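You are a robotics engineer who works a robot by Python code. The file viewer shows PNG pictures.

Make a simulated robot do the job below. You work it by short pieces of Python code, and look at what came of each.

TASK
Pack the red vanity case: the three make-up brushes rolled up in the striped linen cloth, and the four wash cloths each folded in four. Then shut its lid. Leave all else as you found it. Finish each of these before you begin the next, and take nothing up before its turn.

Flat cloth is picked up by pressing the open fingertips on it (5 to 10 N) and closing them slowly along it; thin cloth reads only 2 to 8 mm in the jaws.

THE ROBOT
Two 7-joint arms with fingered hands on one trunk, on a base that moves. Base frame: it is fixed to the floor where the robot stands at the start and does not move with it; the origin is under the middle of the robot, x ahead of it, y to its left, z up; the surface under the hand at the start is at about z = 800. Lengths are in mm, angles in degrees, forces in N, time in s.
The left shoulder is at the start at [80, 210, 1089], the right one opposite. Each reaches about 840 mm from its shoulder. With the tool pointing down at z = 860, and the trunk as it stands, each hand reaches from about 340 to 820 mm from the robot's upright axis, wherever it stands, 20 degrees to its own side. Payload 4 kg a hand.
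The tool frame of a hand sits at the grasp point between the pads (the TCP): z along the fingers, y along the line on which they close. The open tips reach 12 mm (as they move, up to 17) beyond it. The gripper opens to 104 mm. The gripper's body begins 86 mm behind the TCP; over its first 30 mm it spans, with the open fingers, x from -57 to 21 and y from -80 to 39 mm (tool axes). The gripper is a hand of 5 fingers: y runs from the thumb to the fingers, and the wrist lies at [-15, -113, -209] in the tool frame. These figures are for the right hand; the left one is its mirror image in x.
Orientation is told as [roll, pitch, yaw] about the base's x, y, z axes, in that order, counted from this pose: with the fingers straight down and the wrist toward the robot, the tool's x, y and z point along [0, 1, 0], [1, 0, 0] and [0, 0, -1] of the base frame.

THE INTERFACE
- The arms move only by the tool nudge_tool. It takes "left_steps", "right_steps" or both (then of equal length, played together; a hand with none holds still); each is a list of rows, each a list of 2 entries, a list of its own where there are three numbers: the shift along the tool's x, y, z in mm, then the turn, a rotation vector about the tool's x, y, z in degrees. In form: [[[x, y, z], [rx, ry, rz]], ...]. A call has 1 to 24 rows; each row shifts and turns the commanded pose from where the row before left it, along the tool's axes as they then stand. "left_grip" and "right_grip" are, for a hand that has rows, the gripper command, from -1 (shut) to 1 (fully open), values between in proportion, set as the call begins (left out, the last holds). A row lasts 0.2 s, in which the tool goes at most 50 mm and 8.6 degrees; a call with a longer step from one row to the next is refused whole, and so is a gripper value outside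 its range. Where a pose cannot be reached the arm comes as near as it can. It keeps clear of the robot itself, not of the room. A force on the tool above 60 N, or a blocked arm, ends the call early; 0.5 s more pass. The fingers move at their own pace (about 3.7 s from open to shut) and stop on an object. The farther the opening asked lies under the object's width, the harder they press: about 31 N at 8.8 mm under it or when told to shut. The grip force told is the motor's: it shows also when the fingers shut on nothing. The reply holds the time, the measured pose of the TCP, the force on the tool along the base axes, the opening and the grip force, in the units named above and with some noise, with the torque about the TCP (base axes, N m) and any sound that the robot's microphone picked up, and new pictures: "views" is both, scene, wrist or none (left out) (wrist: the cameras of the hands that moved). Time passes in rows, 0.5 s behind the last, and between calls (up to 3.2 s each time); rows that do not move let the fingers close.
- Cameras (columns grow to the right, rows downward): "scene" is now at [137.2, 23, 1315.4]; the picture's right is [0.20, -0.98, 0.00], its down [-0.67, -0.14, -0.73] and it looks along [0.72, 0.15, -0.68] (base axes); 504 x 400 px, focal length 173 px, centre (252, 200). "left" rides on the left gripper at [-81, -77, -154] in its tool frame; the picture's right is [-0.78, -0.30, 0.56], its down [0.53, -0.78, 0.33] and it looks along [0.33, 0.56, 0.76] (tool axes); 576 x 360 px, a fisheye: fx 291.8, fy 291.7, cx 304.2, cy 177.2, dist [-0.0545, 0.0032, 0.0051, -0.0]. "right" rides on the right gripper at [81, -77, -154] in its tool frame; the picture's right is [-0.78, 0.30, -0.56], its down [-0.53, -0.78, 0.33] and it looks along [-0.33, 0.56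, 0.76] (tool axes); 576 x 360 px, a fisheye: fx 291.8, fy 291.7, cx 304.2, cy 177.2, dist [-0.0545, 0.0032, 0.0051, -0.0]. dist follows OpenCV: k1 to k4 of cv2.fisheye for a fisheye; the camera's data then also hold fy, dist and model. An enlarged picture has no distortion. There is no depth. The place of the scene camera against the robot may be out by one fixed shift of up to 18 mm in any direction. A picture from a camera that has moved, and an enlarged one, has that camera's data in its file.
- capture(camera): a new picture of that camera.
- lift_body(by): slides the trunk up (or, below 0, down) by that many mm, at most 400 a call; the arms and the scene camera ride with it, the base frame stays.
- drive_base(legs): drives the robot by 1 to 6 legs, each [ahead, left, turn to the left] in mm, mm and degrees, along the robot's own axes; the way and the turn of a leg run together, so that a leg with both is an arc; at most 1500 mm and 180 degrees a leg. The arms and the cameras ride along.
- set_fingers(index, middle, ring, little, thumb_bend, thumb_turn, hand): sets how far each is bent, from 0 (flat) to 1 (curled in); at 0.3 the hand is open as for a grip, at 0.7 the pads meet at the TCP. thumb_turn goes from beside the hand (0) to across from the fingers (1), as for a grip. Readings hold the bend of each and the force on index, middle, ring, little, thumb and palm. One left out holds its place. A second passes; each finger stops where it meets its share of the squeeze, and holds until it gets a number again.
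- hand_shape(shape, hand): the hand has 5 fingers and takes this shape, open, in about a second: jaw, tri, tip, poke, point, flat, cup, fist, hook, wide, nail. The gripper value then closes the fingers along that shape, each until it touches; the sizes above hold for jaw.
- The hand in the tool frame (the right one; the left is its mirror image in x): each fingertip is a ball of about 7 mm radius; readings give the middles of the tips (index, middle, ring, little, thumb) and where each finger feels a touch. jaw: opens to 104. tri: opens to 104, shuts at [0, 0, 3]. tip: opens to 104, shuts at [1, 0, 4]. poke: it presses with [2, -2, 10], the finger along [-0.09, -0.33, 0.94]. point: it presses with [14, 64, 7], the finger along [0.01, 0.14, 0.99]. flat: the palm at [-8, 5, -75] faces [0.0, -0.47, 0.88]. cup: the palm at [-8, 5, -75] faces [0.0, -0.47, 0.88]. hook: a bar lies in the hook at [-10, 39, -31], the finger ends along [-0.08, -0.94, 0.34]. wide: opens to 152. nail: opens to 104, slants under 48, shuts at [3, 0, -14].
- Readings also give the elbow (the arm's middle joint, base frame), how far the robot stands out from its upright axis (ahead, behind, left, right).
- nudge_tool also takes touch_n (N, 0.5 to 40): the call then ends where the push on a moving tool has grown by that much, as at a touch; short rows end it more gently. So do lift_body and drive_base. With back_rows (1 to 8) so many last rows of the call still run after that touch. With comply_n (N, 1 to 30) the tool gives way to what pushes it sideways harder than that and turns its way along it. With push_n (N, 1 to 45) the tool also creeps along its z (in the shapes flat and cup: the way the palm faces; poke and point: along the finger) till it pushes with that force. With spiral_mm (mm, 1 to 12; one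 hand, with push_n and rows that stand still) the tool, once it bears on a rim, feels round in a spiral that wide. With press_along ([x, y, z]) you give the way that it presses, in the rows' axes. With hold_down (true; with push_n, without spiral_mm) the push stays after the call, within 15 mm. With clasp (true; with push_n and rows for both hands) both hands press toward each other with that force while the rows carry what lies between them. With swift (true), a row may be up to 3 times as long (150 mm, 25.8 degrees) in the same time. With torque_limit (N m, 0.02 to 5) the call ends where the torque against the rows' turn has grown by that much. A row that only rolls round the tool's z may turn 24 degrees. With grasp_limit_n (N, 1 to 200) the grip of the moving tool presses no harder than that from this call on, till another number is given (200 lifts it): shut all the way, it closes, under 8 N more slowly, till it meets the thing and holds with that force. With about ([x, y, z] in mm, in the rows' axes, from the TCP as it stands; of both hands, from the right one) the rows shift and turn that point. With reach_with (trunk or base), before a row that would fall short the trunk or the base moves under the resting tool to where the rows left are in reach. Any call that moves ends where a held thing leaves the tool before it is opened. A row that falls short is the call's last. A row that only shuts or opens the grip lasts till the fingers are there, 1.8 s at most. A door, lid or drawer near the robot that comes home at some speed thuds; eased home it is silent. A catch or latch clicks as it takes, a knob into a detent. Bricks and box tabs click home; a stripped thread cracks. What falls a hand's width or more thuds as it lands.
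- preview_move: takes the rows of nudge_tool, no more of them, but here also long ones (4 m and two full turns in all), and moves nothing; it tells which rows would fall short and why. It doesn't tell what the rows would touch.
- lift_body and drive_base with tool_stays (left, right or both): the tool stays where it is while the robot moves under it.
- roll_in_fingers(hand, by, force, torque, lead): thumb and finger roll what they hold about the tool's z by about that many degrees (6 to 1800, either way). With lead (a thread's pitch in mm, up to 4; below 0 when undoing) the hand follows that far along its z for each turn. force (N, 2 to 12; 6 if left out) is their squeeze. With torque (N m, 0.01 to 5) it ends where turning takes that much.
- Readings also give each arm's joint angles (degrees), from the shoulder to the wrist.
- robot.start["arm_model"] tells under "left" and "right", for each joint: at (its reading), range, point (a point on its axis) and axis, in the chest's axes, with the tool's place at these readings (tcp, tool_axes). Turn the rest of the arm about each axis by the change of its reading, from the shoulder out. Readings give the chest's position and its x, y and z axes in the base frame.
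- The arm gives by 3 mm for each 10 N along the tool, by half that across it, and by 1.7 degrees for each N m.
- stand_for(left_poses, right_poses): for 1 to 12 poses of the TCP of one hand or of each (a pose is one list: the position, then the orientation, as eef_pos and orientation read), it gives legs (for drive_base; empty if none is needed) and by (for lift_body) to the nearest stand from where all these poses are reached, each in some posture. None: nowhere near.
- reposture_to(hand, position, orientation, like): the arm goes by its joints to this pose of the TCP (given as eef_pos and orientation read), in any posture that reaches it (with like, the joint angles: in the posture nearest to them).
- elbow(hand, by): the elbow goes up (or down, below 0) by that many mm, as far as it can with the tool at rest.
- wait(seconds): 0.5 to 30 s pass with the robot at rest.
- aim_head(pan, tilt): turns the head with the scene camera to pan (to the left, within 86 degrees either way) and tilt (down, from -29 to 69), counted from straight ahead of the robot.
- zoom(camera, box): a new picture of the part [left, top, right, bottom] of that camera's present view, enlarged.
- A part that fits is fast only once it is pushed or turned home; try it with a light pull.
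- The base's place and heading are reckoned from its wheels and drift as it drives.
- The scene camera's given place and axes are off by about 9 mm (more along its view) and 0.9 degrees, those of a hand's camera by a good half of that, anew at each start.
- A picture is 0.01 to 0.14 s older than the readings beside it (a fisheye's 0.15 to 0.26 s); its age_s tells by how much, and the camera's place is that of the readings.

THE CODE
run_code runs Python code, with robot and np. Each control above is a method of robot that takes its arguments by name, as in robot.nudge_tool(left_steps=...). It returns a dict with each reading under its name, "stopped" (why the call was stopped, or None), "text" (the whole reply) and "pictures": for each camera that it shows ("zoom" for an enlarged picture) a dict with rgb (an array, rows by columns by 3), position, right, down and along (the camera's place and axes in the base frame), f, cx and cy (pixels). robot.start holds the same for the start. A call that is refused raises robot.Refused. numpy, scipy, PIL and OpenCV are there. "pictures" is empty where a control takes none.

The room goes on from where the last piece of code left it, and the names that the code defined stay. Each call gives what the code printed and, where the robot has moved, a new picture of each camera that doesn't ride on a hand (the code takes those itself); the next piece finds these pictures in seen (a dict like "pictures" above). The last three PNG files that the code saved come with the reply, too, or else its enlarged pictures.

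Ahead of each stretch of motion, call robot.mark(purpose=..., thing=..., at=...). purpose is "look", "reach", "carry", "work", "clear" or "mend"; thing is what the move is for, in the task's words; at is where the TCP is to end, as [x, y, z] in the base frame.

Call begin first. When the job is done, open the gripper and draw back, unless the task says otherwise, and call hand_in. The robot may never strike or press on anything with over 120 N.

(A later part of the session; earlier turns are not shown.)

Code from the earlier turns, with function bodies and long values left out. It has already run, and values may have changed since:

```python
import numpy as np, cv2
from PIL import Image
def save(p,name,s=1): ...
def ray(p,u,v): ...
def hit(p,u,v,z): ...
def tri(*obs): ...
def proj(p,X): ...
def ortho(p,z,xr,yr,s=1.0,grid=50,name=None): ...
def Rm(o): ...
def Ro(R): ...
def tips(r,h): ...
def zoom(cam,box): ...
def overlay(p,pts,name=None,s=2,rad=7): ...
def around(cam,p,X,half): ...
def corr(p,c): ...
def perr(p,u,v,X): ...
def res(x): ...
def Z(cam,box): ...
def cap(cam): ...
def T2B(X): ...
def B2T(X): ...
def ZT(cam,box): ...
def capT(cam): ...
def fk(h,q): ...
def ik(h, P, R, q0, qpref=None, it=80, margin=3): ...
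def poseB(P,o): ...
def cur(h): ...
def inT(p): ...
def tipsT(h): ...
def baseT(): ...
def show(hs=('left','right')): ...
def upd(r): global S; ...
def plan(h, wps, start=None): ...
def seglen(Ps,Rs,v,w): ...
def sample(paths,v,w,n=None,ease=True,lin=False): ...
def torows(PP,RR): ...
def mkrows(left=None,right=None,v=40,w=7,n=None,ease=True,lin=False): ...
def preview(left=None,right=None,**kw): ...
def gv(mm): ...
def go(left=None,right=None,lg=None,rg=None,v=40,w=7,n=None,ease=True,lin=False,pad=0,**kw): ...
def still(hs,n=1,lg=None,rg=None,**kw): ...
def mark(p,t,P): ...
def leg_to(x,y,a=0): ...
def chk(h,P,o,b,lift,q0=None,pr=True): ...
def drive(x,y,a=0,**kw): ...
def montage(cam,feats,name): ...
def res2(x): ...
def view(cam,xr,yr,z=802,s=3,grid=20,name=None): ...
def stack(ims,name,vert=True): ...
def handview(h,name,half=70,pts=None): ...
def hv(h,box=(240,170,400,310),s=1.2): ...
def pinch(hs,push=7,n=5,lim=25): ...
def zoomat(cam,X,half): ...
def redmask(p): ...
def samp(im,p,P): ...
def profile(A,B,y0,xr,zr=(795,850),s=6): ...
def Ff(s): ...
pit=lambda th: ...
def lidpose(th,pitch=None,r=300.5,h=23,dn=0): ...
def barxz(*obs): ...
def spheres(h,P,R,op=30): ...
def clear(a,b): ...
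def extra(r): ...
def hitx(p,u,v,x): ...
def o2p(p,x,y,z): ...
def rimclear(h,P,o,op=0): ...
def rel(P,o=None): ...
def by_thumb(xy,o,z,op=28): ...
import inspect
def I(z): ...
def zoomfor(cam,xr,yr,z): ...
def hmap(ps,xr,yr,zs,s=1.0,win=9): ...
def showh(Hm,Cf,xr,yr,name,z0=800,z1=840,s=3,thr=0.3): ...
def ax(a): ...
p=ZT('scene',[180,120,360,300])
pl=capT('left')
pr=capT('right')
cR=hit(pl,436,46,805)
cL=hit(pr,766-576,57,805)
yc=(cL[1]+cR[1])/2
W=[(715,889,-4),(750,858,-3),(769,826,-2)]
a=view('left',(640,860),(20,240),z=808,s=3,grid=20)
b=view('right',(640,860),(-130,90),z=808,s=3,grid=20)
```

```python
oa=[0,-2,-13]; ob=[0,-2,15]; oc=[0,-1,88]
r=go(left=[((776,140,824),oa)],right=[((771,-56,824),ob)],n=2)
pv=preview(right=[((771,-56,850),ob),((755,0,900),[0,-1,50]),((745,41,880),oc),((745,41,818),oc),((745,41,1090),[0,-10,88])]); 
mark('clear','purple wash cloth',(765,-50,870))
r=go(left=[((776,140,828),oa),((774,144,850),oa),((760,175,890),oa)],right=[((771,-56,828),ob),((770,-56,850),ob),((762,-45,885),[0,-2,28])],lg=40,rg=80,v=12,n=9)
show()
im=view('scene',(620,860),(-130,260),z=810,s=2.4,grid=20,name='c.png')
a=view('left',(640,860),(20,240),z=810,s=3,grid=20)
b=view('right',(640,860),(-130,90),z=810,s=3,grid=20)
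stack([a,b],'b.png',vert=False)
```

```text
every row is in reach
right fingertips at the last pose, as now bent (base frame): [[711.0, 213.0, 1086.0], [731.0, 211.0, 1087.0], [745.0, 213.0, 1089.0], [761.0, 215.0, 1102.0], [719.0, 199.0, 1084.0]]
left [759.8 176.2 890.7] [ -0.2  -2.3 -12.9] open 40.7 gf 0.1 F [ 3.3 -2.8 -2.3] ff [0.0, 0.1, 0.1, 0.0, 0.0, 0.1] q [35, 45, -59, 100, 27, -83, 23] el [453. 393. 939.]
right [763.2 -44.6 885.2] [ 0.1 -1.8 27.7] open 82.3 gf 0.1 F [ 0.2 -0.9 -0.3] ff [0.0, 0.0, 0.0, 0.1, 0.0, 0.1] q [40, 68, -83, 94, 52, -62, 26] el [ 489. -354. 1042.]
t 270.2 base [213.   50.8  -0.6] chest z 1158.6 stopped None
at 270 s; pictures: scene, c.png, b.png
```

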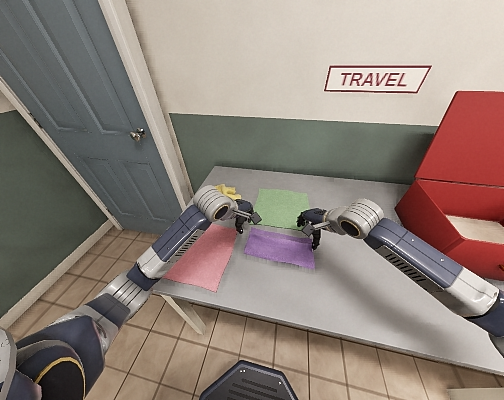

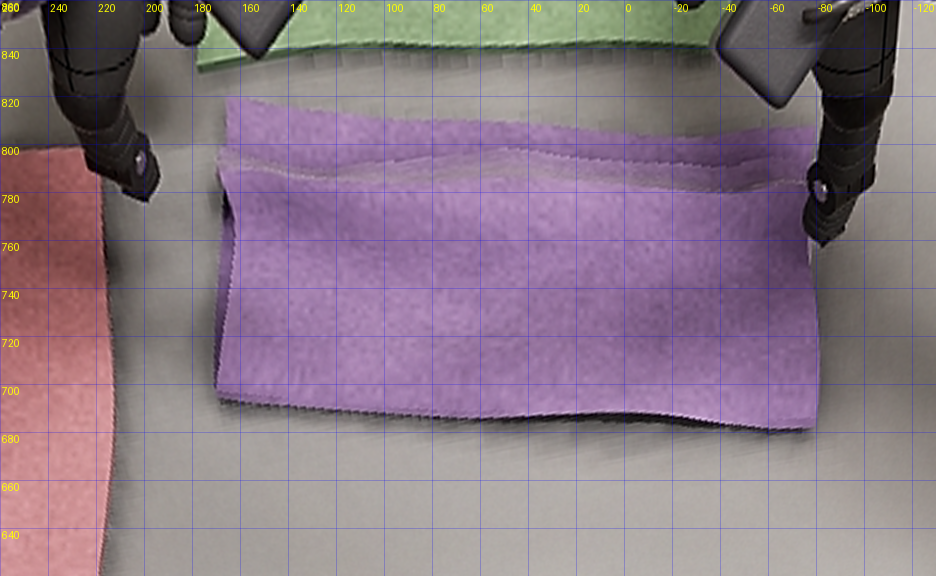

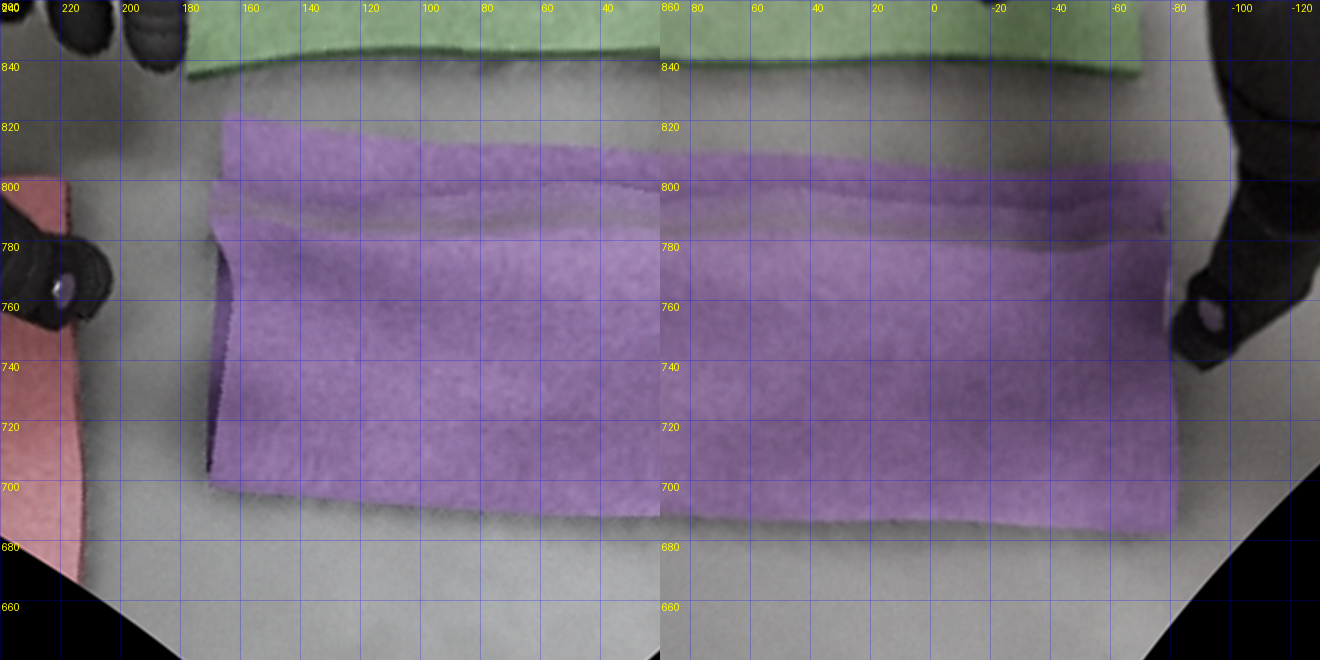

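```python
oc=[0,-1,87]; PC=np.array([746,45,826.])
mark('reach','purple wash cloth',PC)
Lrest=(np.array([660,270,930.]),[0,-10,-20])
r=go(left=[((730,225,920),[0,-5,-16]),Lrest],right=[((755,0,890),[0,-1,55]),((748,40,865),[0,-1,82]),(PC,oc)],v=25,w=7,n=12)
show(); print(tipsT('right').round(1))
im=view('scene',(620,860),(-130,260),z=810,s=2.4,grid=20,name='c.png')
stack([Image.fromarray(capT('left')['rgb']),Image.fromarray(capT('right')['rgb'])],'a.png',vert=False)
```

```text
left [660.9 269.9 929.4] [ -0.   -9.9 -20.3] open 40.7 gf 0.0 F [ 2.1 -0.7  0.6] ff [0.0, 0.1, 0.0, 0.0, 0.0, 0.0] q [68, 31, -59, 124, 41, -88, -4] el [334. 402. 895.]
right [745.6  43.7 825.5] [ 0.  -0.8 87. ] open 82.3 gf 0.1 F [ 0.3 -1.3  1.1] ff [0.0, 0.0, 0.0, 0.0, 0.0, 0.1] q [22, 65, -78, 65, 92, -65, -54] el [ 534. -279. 1027.]
t 273.8 base [213.   50.8  -0.6] chest z 1158.6 stopped None
[[742.4  91.1 822.4]
 [758.7  90.6 822.7]
 [775.9  90.6 825.2]
 [790.3  88.5 840.2]
 [743.3  -3.6 821.2]]
at 274 s; pictures: scene, c.png, a.png
```

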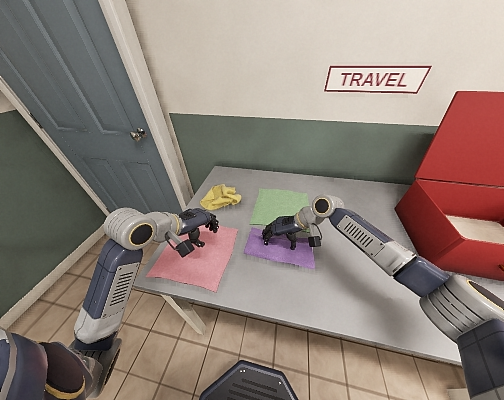

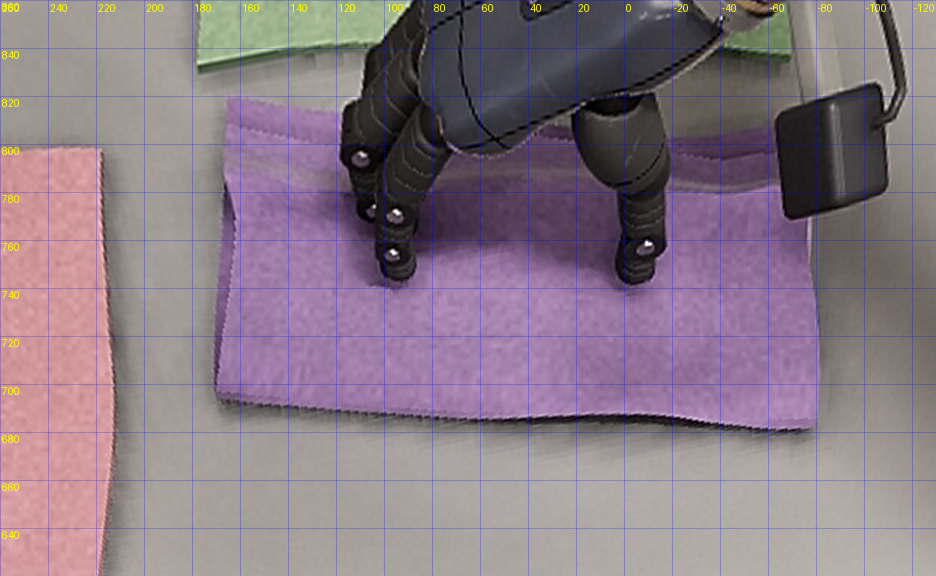

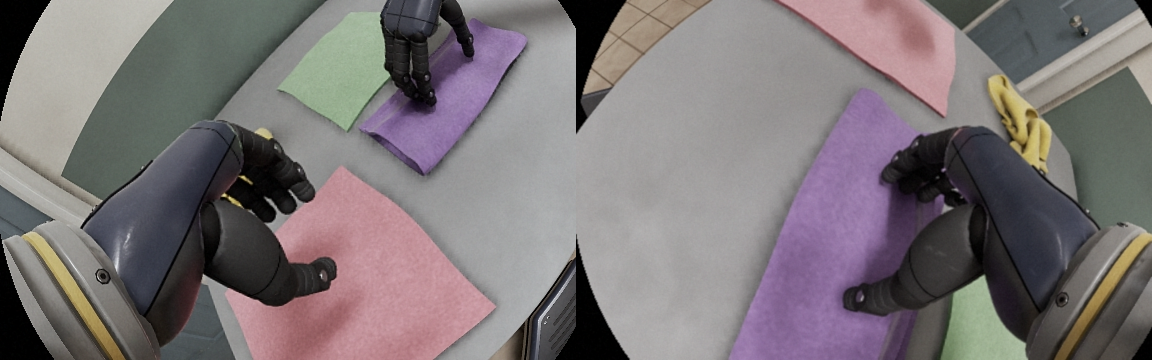

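```python
mark('work','purple wash cloth',PC+[0,0,-6])
still(['right'],n=3,push_n=7)
r=still(['right'],n=15,rg=0,push_n=7,grasp_limit_n=25); show(['right']); print(tipsT('right').round(1))
p=zoomat('scene',(750,45,830),42); e=zoomat('left',(750,45,830),60); f=zoomat('right',(745,45,820),130)
I(p).resize((1008,800),Image.LANCZOS).save('c.png'); stack([I(e),I(f)],'a.png',vert=False)
```

```text
right [746.   45.7 819. ] [-0.1 -1.1 87. ] open 6.4 gf 24.7 F [-0.2  1.6  7.8] ff [0.1, 0.1, 0.0, 0.0, 0.0, 0.0] q [22, 64, -78, 64, 92, -64, -55] el [ 534. -277. 1023.]
t 278.9 base [213.   50.8  -0.6] chest z 1158.6 stopped None
[[737.3  57.7 814.6]
 [758.3  55.4 815.3]
 [772.9  49.3 818.7]
 [788.1  50.9 831.9]
 [741.7  41.3 818.6]]
at 279 s; pictures: scene, c.png, a.png
```

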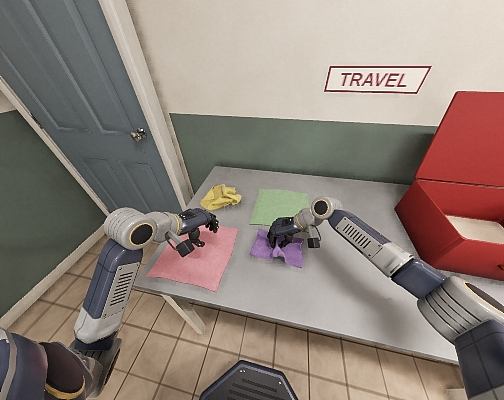

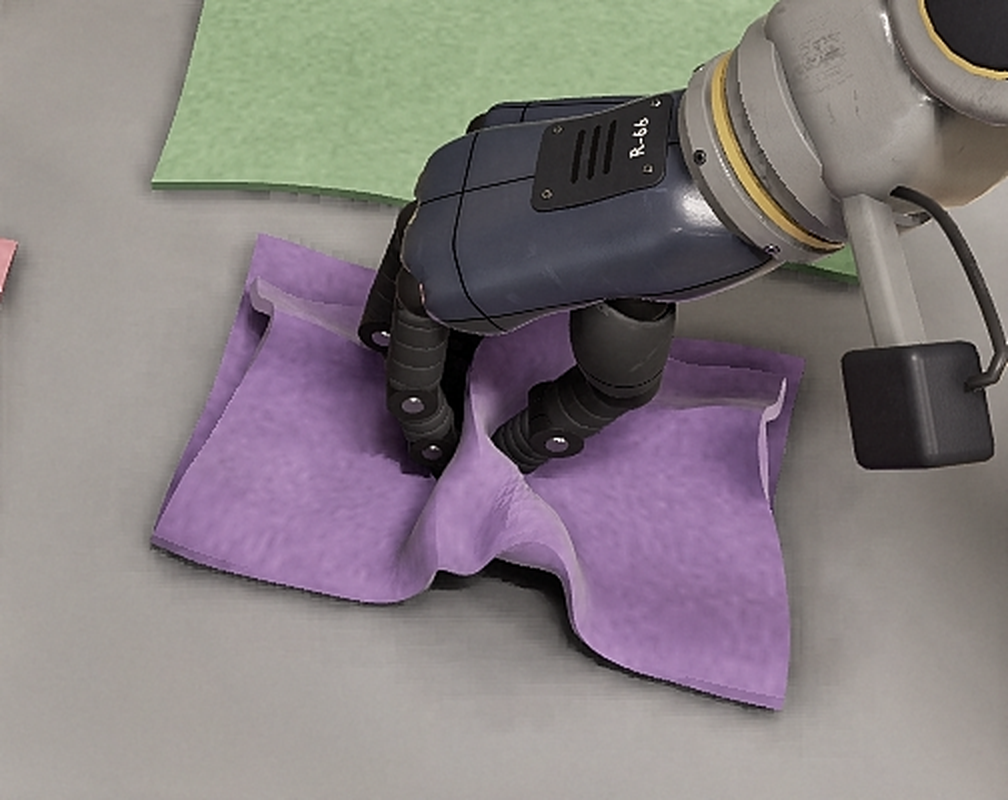

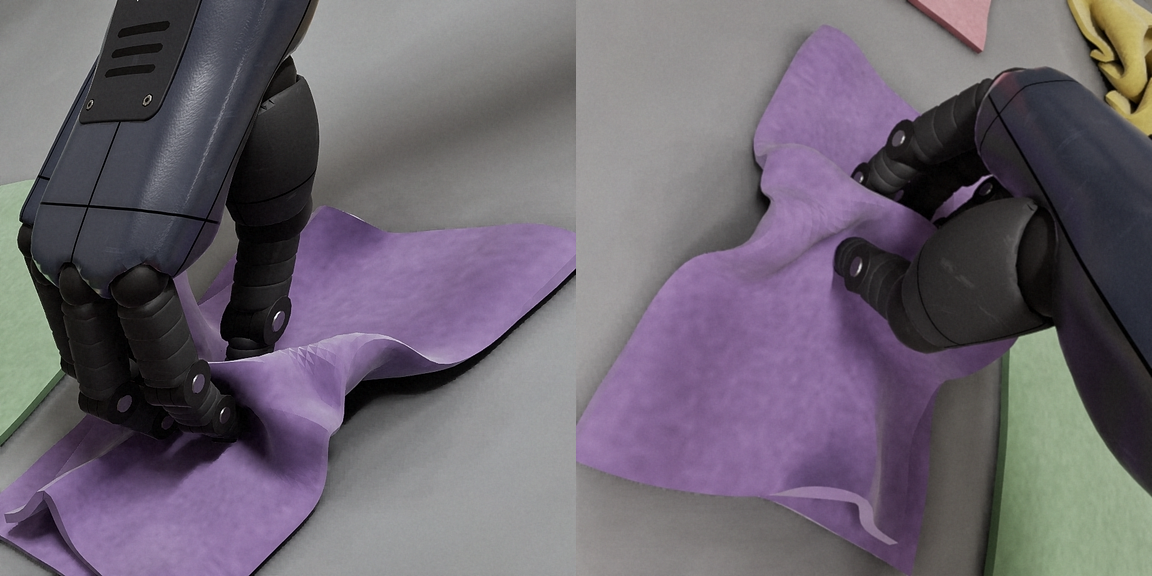

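```python
mark('carry','purple wash cloth',(746,30,960))
r=go(right=[((746,45,860),oc),((742,40,960),oc)],v=20,n=8)
show(['right'])
p=zoomat('scene',(742,40,920),42); e=zoomat('left',(742,40,920),70); f=zoomat('right',(742,40,930),130)
I(p).resize((1008,800),Image.LANCZOS).save('c.png'); stack([I(e),I(f)],'a.png',vert=False)
```

```text
right [741.7  39.1 956.9] [-0.1 -0.6 86.9] open 4.4 gf 25.0 F [ 0.3 -1.6  1.4] ff [0.0, 0.0, 0.0, 0.0, 0.1, 0.0] q [23, 77, -70, 72, 97, -76, -43] el [ 553. -292. 1087.]
t 280.9 base [213.   50.8  -0.6] chest z 1158.6 stopped None
at 282 s; pictures: scene, c.png, a.png
```

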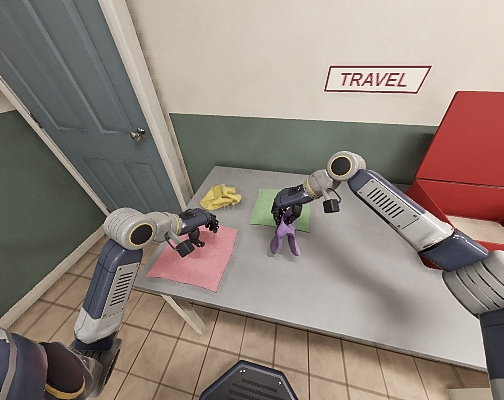

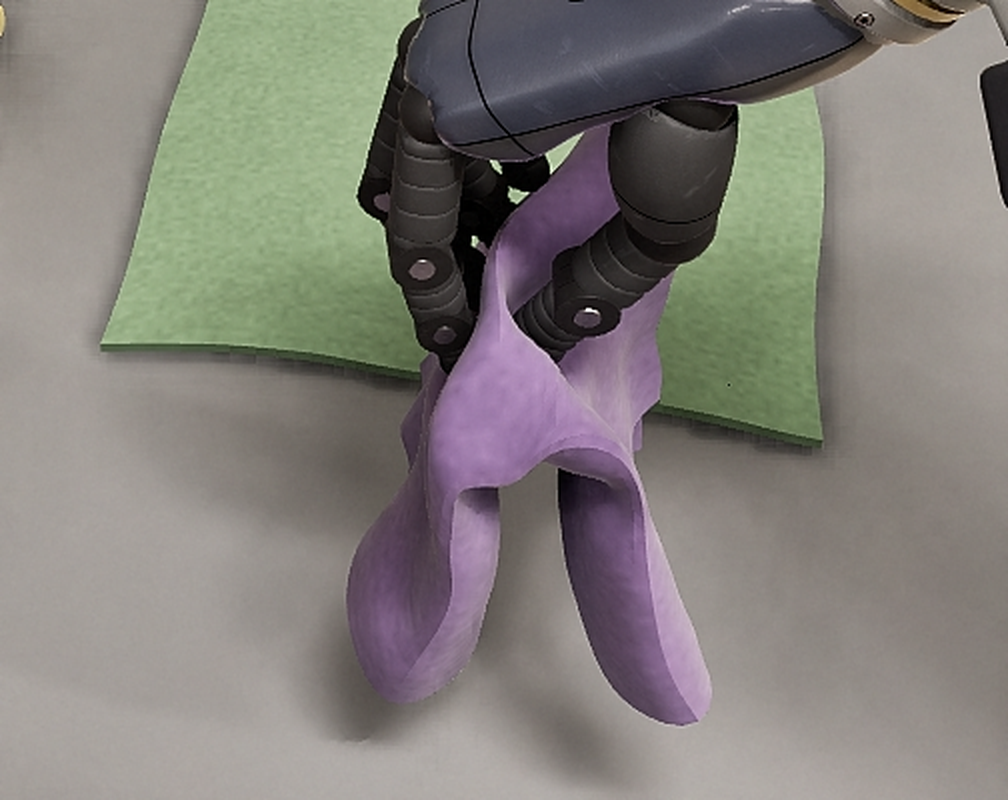

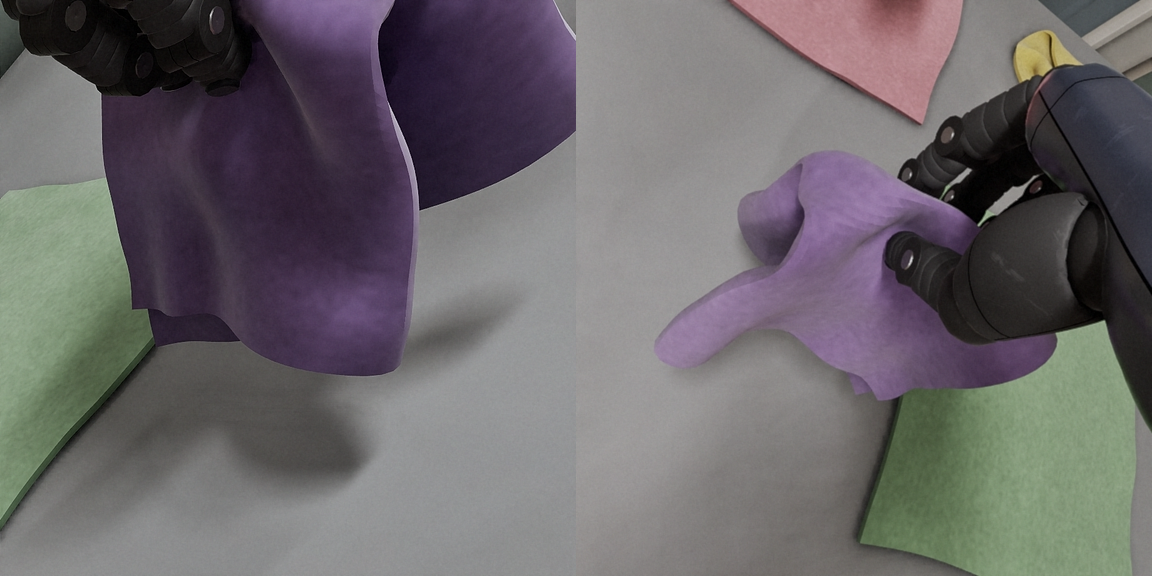

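```python
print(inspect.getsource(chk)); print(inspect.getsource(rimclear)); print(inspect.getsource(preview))
print('L leg fold end',tri((p,400/2,698/2),(e,398,372),(f,750-576,240)))
print('R leg fold end',tri((p,695/2,722/2),(f,662-576,355)))
print('L open corner',tri((p,403/2,432/2),(e,133,308)))
print('R open corner',tri((p,640/2,450/2),(f,856-576,392)))
for base in [(292,-419,0),(292,-520,0)]:
  for o in ([0,25,0],[0,25,15],[0,25,90],[0,-25,90]):
    for P in ((945,-575,830),(945,-735,830),(880,-575,900)):
        print(base,o,P,chk('right',np.array(P,float),o,base,70),rimclear('right',np.array(P,float),o,10))
```

```text
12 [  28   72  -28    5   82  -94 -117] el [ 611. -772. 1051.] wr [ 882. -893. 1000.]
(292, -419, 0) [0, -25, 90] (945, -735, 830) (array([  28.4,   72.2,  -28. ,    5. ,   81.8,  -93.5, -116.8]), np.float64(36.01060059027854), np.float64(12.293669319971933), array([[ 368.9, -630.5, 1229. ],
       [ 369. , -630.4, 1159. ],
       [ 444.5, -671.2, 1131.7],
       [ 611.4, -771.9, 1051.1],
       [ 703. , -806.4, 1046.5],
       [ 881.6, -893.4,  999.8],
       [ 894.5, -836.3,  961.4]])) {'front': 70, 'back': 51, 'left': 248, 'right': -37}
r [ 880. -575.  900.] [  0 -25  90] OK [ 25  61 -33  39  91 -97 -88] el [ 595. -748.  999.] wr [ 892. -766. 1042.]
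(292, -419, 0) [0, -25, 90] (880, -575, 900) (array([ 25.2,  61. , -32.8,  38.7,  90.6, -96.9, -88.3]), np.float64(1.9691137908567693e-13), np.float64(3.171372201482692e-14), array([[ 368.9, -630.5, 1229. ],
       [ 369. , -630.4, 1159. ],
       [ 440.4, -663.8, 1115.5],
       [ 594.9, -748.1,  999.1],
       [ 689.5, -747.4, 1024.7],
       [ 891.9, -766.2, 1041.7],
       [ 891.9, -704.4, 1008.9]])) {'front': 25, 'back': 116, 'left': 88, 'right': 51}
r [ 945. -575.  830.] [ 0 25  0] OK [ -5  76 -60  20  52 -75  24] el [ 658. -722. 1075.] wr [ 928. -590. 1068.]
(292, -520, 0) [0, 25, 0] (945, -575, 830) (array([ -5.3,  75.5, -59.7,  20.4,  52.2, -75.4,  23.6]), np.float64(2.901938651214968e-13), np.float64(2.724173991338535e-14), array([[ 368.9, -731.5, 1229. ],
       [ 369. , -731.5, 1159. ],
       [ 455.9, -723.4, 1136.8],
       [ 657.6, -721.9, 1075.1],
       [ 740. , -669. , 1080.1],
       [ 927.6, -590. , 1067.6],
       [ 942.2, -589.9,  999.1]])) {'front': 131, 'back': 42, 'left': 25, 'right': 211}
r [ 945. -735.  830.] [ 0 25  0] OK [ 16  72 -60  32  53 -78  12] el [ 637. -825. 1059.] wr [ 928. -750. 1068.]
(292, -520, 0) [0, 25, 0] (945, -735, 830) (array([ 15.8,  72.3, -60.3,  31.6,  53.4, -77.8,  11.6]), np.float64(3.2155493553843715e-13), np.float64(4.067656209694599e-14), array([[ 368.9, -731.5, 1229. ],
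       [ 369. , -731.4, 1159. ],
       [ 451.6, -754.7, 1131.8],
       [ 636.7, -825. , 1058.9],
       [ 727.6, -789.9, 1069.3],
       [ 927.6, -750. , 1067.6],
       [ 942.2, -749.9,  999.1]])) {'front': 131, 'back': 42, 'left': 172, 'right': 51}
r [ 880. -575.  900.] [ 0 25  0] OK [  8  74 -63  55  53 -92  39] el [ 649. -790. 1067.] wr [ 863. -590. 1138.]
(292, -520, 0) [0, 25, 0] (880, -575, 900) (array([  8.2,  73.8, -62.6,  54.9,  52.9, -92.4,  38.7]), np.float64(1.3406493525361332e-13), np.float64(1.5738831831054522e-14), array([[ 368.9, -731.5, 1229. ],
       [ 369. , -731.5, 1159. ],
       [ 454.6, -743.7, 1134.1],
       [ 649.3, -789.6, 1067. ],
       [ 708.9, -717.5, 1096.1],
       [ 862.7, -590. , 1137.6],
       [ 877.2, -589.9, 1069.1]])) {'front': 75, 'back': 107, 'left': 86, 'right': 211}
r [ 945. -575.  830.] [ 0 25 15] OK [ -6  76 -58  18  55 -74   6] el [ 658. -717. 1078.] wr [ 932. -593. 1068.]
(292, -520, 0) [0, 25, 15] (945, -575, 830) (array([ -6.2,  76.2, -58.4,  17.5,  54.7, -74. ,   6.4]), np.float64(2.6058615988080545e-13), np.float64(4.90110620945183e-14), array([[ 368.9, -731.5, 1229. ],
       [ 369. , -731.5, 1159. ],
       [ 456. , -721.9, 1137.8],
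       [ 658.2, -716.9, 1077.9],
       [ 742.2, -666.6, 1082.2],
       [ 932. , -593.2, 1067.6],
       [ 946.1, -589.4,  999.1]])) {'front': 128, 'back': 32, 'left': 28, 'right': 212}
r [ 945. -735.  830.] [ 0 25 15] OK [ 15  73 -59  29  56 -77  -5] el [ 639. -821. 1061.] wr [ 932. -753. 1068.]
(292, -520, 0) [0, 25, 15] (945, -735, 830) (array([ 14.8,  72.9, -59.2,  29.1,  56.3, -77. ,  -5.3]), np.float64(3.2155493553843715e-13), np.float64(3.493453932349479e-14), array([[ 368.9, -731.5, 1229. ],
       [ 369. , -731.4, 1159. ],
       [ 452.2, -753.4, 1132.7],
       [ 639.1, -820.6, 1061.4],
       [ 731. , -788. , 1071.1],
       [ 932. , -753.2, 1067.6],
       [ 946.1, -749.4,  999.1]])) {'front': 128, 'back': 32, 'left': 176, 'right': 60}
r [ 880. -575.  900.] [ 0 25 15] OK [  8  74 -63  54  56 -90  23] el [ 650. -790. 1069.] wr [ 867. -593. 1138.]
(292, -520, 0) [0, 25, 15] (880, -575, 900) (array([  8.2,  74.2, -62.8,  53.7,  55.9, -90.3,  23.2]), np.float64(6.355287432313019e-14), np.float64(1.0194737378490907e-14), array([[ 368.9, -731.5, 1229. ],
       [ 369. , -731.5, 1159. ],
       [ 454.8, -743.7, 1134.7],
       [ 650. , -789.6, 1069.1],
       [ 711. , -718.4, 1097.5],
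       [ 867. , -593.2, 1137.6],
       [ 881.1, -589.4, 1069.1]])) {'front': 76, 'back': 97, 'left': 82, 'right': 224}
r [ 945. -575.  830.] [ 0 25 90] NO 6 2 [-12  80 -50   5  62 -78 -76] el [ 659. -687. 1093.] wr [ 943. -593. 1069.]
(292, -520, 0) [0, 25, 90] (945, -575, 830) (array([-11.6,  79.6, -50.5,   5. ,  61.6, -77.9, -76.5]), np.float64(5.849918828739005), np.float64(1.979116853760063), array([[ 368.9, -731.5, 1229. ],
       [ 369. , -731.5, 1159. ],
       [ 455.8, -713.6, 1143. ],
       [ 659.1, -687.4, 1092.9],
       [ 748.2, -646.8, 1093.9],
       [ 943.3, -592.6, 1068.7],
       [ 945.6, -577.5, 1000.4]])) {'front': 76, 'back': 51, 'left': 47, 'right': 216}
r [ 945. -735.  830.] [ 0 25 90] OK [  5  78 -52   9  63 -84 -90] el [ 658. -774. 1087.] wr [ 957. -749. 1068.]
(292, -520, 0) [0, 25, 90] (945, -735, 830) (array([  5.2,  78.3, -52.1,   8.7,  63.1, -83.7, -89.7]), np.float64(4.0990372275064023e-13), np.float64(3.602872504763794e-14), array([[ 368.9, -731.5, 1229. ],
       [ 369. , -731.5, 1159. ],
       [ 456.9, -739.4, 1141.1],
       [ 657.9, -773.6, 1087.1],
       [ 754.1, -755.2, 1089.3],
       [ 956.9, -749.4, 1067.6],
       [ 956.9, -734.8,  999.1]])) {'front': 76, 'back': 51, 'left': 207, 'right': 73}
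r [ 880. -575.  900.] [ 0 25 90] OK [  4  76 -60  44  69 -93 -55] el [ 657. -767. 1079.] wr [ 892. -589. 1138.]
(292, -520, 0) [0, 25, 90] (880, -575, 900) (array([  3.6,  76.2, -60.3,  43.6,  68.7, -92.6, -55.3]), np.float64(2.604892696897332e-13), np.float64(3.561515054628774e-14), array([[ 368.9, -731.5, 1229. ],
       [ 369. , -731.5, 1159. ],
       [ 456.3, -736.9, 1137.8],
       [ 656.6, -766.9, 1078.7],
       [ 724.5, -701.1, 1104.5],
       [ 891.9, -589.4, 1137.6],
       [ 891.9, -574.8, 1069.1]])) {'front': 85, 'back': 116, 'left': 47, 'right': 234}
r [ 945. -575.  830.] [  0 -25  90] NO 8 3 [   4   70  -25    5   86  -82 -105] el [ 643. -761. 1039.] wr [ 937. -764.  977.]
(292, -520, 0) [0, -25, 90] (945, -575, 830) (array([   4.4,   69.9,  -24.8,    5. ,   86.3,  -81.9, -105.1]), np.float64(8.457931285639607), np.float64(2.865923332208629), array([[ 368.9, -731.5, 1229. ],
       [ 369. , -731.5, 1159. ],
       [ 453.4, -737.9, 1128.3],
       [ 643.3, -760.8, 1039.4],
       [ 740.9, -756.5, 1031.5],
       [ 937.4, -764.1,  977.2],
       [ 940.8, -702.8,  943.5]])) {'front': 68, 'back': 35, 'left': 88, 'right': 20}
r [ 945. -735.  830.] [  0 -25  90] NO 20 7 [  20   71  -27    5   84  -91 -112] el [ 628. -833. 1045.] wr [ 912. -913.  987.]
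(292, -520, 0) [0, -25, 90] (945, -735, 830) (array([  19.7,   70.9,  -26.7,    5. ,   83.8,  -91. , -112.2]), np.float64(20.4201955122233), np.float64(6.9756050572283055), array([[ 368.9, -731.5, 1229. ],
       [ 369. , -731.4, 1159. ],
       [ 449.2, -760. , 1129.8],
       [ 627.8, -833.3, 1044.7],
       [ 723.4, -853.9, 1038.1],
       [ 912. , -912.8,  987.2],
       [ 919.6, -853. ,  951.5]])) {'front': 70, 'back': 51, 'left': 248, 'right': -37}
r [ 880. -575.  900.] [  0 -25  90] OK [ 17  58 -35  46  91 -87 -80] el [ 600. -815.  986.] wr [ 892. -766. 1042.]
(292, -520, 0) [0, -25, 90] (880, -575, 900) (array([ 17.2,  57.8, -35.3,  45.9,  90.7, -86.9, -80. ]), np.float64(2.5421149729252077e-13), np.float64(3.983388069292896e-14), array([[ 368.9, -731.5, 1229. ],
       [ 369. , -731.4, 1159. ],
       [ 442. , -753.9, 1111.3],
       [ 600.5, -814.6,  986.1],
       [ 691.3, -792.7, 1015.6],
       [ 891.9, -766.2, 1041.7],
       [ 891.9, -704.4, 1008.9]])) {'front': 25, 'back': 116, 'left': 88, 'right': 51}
at 282 s; pictures: none, as the robot has not moved
```

```python
import io,contextlib
def q(f,*a,**k):
    b=io.StringIO()
    with contextlib.redirect_stdout(b): r=f(*a,**k)
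    return b.getvalue().strip()
print('L leg fold end',tri((p,400/2,698/2),(e,398,372),(f,750-576,240)))
print('R leg fold end',tri((p,695/2,722/2),(f,662-576,355)))
print('L open corner',tri((p,403/2,432/2),(e,133,308)))
print('R open corner',tri((p,640/2,450/2),(f,856-576,392)))
for base in [(292,-419,0),(292,-470,0)]:
  for o in ([0,20,0],[0,30,0]):
    for P in ((945,-565,830),(945,-735,830),(870,-565,900),(870,-735,900),(860,-565,1070)):
        print(base,q(chk,'right',np.array(P,float),o,base,70)[:75],rimclear('right',np.array(P,float),o,10))
```

```text
L leg fold end (array([700.3,  54. , 833.3]), [5.3, 4.7, 4.4])
R leg fold end (array([684.8, -19. , 870.4]), [0.5, 0.5])
L open corner (array([776.2,  72. , 871.4]), [9.2, 9.2])
R open corner (array([788.8,  -4.9, 850.5]), [0.3, 0.3])
(292, -419, 0) r [ 945. -565.  830.] [ 0 20  0] OK [ 13  70 -63  41  50 -76  23] el [ 637. {'front': 113, 'back': 47, 'left': 18, 'right': 221}
(292, -419, 0) r [ 945. -735.  830.] [ 0 20  0] OK [ 28  71 -60  36  54 -74   2] el [ 608. {'front': 113, 'back': 47, 'left': 172, 'right': 51}
(292, -419, 0) r [ 870. -565.  900.] [ 0 20  0] OK [ 25  69 -64  71  51 -92  35] el [ 613. {'front': 58, 'back': 122, 'left': 82, 'right': 221}
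(292, -419, 0) r [ 870. -735.  900.] [ 0 20  0] OK [ 44  69 -62  67  55 -89  13] el [ 558. {'front': 58, 'back': 122, 'left': 196, 'right': 51}
(292, -419, 0) r [ 860. -565. 1070.] [ 0 20  0] OK [  22   89  -55   67   62 -108   35] el {'front': 124, 'back': 187, 'left': 132, 'right': 255}
(292, -419, 0) r [ 945. -565.  830.] [ 0 30  0] OK [  2  77 -58  16  54 -79  12] el [ 658. {'front': 145, 'back': 38, 'left': 18, 'right': 221}
(292, -419, 0) r [ 945. -735.  830.] [ 0 30  0] OK [ 14  80 -55   5  55 -76 -10] el [ 650. {'front': 145, 'back': 38, 'left': 172, 'right': 51}
(292, -419, 0) r [ 870. -565.  900.] [ 0 30  0] OK [ 19  73 -62  57  56 -97  30] el [ 631. {'front': 71, 'back': 113, 'left': 83, 'right': 221}
(292, -419, 0) r [ 870. -735.  900.] [ 0 30  0] OK [ 36  74 -61  53  58 -95   9] el [ 589. {'front': 71, 'back': 113, 'left': 196, 'right': 51}
(292, -419, 0) r [ 860. -565. 1070.] [ 0 30  0] OK [  17   92  -56   53   66 -112   30] el {'front': 126, 'back': 180, 'left': 131, 'right': 254}
(292, -470, 0) r [ 945. -565.  830.] [ 0 20  0] OK [  6  71 -63  37  49 -75  28] el [ 646. {'front': 113, 'back': 47, 'left': 18, 'right': 221}
(292, -470, 0) r [ 945. -735.  830.] [ 0 20  0] OK [ 25  70 -61  40  52 -75  10] el [ 614. {'front': 113, 'back': 47, 'left': 172, 'right': 51}
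(292, -470, 0) r [ 870. -565.  900.] [ 0 20  0] OK [ 18  70 -64  68  50 -92  40] el [ 629. {'front': 58, 'back': 122, 'left': 82, 'right': 221}
(292, -470, 0) r [ 870. -735.  900.] [ 0 20  0] OK [ 39  69 -63  70  54 -90  20] el [ 572. {'front': 58, 'back': 122, 'left': 196, 'right': 51}
(292, -470, 0) r [ 860. -565. 1070.] [ 0 20  0] OK [  15   90  -56   64   61 -108   40] el {'front': 124, 'back': 187, 'left': 132, 'right': 255}
(292, -470, 0) r [ 945. -565.  830.] [ 0 30  0] OK [ -6  79 -57   9  54 -77  14] el [ 661. {'front': 145, 'back': 38, 'left': 18, 'right': 221}
(292, -470, 0) r [ 945. -735.  830.] [ 0 30  0] OK [ 13  77 -57  14  55 -78  -1] el [ 648. {'front': 145, 'back': 38, 'left': 172, 'right': 51}
(292, -470, 0) r [ 870. -565.  900.] [ 0 30  0] OK [ 13  74 -62  55  56 -96  34] el [ 644. {'front': 71, 'back': 113, 'left': 83, 'right': 221}
(292, -470, 0) r [ 870. -735.  900.] [ 0 30  0] OK [ 32  73 -61  57  57 -96  16] el [ 600. {'front': 71, 'back': 113, 'left': 196, 'right': 51}
(292, -470, 0) r [ 860. -565. 1070.] [ 0 30  0] OK [  10   93  -56   50   64 -112   34] el {'front': 126, 'back': 180, 'left': 131, 'right': 254}
at 282 s; pictures: none, as the robot has not moved
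```

```python
mark('carry','purple wash cloth',(965,-572,835))
bx,by_,_=baseT(); off=np.array([bx-292,by_+419,0])
PCy=np.array([885,-572,1105.])+off; print(PCy)
r=go(right=[((765,-10,1040),[0,0,55]),(PCy,[0,0,0])],v=30,w=8)
show(['right'])
if not r['stopped']:
    r=drive(292,-419,0); show()
    r=upd(robot.aim_head(pan=0,tilt=42))
p=capT('scene'); save(p,'sc.png',2)
```

```text
[ 806.  -102.2 1105. ]
right [ 806.6 -103.  1104.5] [0. 0. 0.] open 1.8 gf 24.9 F [-0.5 -0.8  0.2] ff [0.0, 0.0, 0.0, 0.0, 0.0, 0.0] q [35, 103, -72, 81, 73, -84, 46] el [ 520. -346. 1220.]
t 285.2 base [213.   50.8  -0.6] chest z 1158.6 stopped None
left [ 740.  -193.3  929.6] [ -0.1  -9.9 -19.5] open 40.7 gf 0.1 F [ 0.8 -2.   0.2] ff [0.0, 0.1, 0.0, 0.1, 0.1, 0.1] q [68, 31, -59, 124, 41, -88, -4] el [411. -68. 896.]
right [ 890.6 -563.3 1104.6] [0.2 0.1 0.8] open 0.5 gf 25.0 F [-1.4 -1.5  1.3] ff [0.1, 0.0, 0.0, 0.1, 0.1, 0.0] q [35, 103, -72, 81, 73, -84, 46] el [ 608. -812. 1219.]
t 288.3 base [ 294.5 -422.7    0.3] chest z 1158.6 stopped None
at 290 s; pictures: scene, sc.png
```

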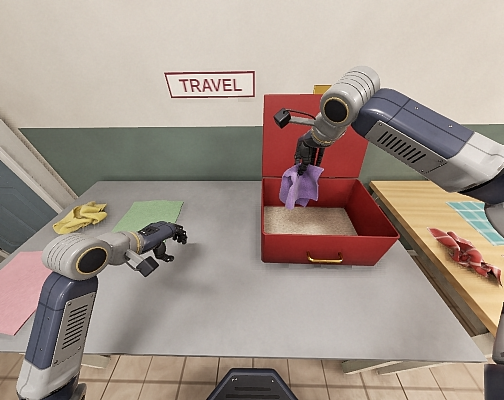

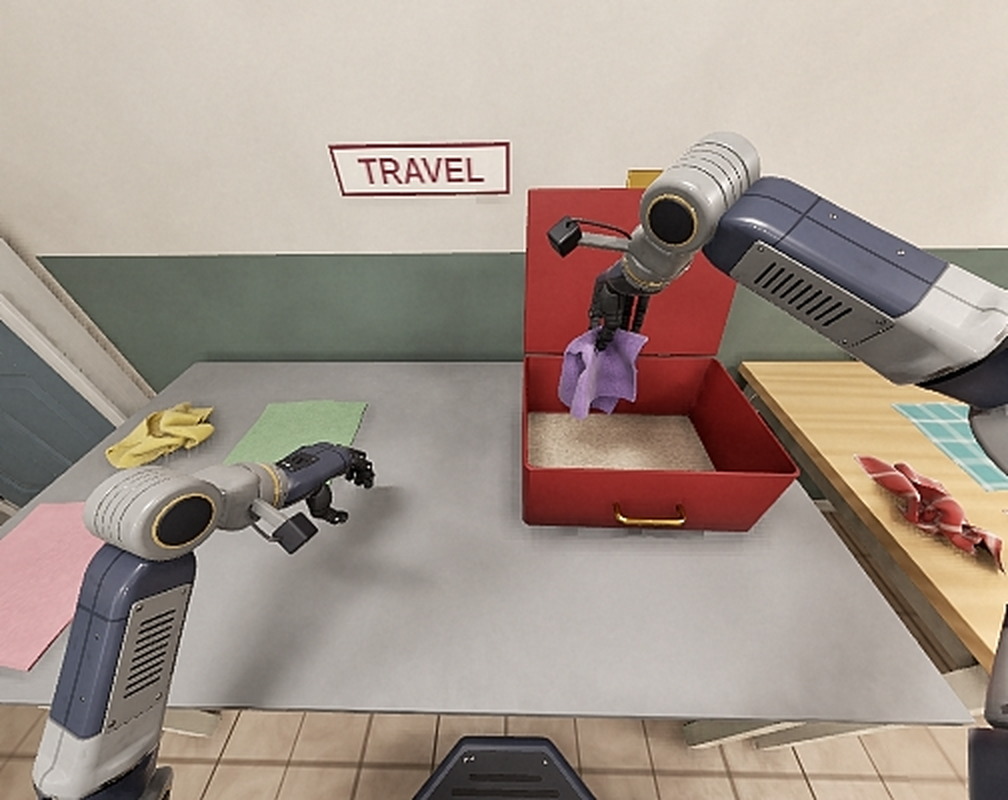

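```python
p=zoomat('scene',(890,-570,1060),40); f=zoomat('right',(890,-565,1060),130)
stack([I(p).resize((726,576),Image.LANCZOS),I(f)],'a.png',vert=False)
im=view('scene',(720,1100),(-900,-420),z=963,s=1.8,grid=20,name='c.png')
show(['right'])
```

```text
right [ 891.  -565.4 1104.2] [0.2 0.2 0.7] open 0.5 gf 25.7 F [0.8 0.  1. ] ff [0.1, 0.0, 0.0, 0.0, 0.0, 0.0] q [35, 103, -72, 81, 73, -84, 46] el [ 608. -812. 1219.]
t 289.6 base [ 294.5 -423.1    0.3] chest z 1158.6 stopped None
at 290 s; pictures: a.png, c.png
```

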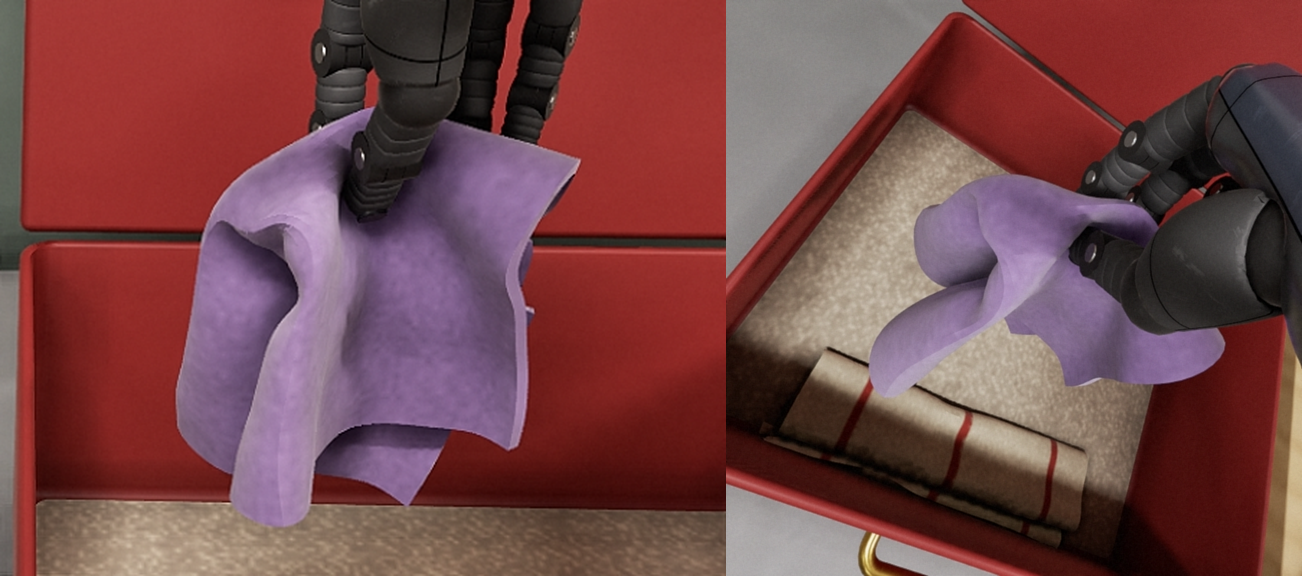

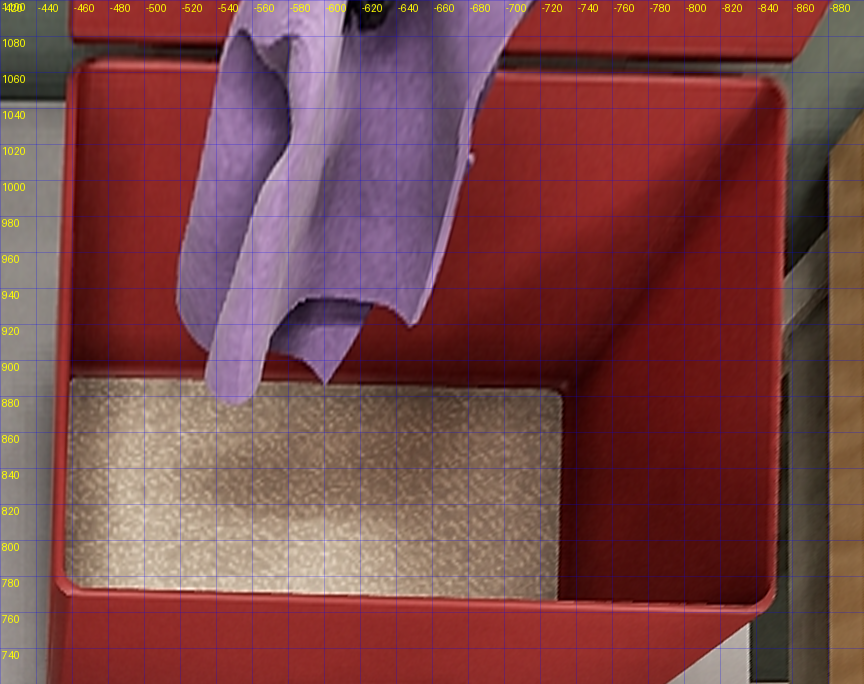

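```python
r=go(right=[((895,-572,1030),[0,8,0]),((908,-575,945),[0,22,0])],v=30,w=6)
show(['right'])
p=zoomat('scene',(900,-570,890),40); f=zoomat('right',(890,-565,890),130)
stack([I(p).resize((726,576),Image.LANCZOS),I(f)],'a.png',vert=False)
```

```text
right [ 907.8 -574.1  944.9] [-0.2 22.1  0.2] open 0.2 gf 24.8 F [-0.5 -2.1 -0.4] ff [0.0, 0.0, 0.0, 0.0, 0.0, 0.1] q [25, 89, -83, 59, 77, -83, 34] el [ 642. -771. 1152.]
t 291.4 base [ 294.5 -423.     0.3] chest z 1158.1 stopped None
at 292 s; pictures: scene, a.png
```

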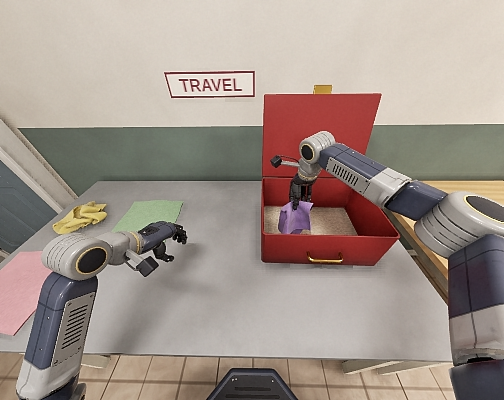

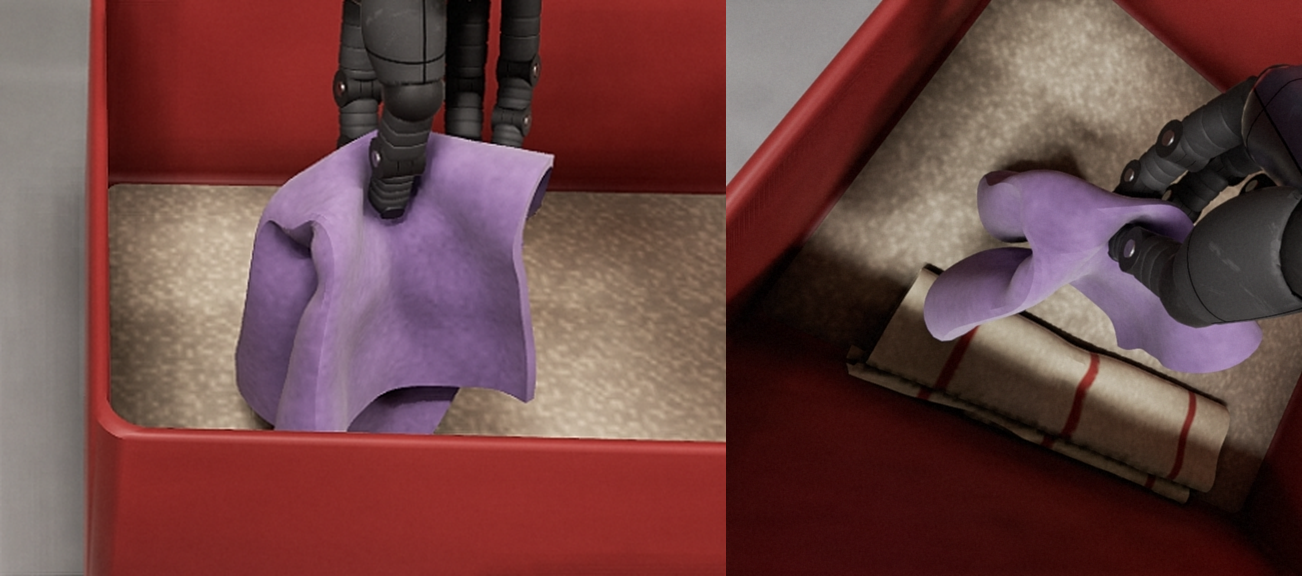

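```python
r=go(right=[((925,-575,922),[0,25,0]),((952,-575,897),[0,25,0]),((966,-575,866),[0,25,0]),((962,-575,840),[0,25,0])],v=15,w=6)
show(['right'])
p=zoomat('scene',(940,-570,830),35); f=zoomat('right',(930,-565,820),150)
stack([I(p).resize((726,576),Image.LANCZOS),I(f)],'a.png',vert=False)
im=view('right',(780,1060),(-700,-440),z=820,s=3,grid=20,name='c.png')
```

```text
right [ 963.1 -574.5  840.5] [ 0.3 24.9 -0.3] open 0.2 gf 25.3 F [ 1.9 -2.5  1. ] ff [0.0, 0.0, 0.0, 0.0, 0.0, 0.1] q [10, 80, -82, 26, 75, -73, 18] el [ 666. -695. 1104.]
t 294.2 base [ 294.5 -423.     0.3] chest z 1158.1 stopped None
at 294 s; pictures: scene, a.png, c.png
```

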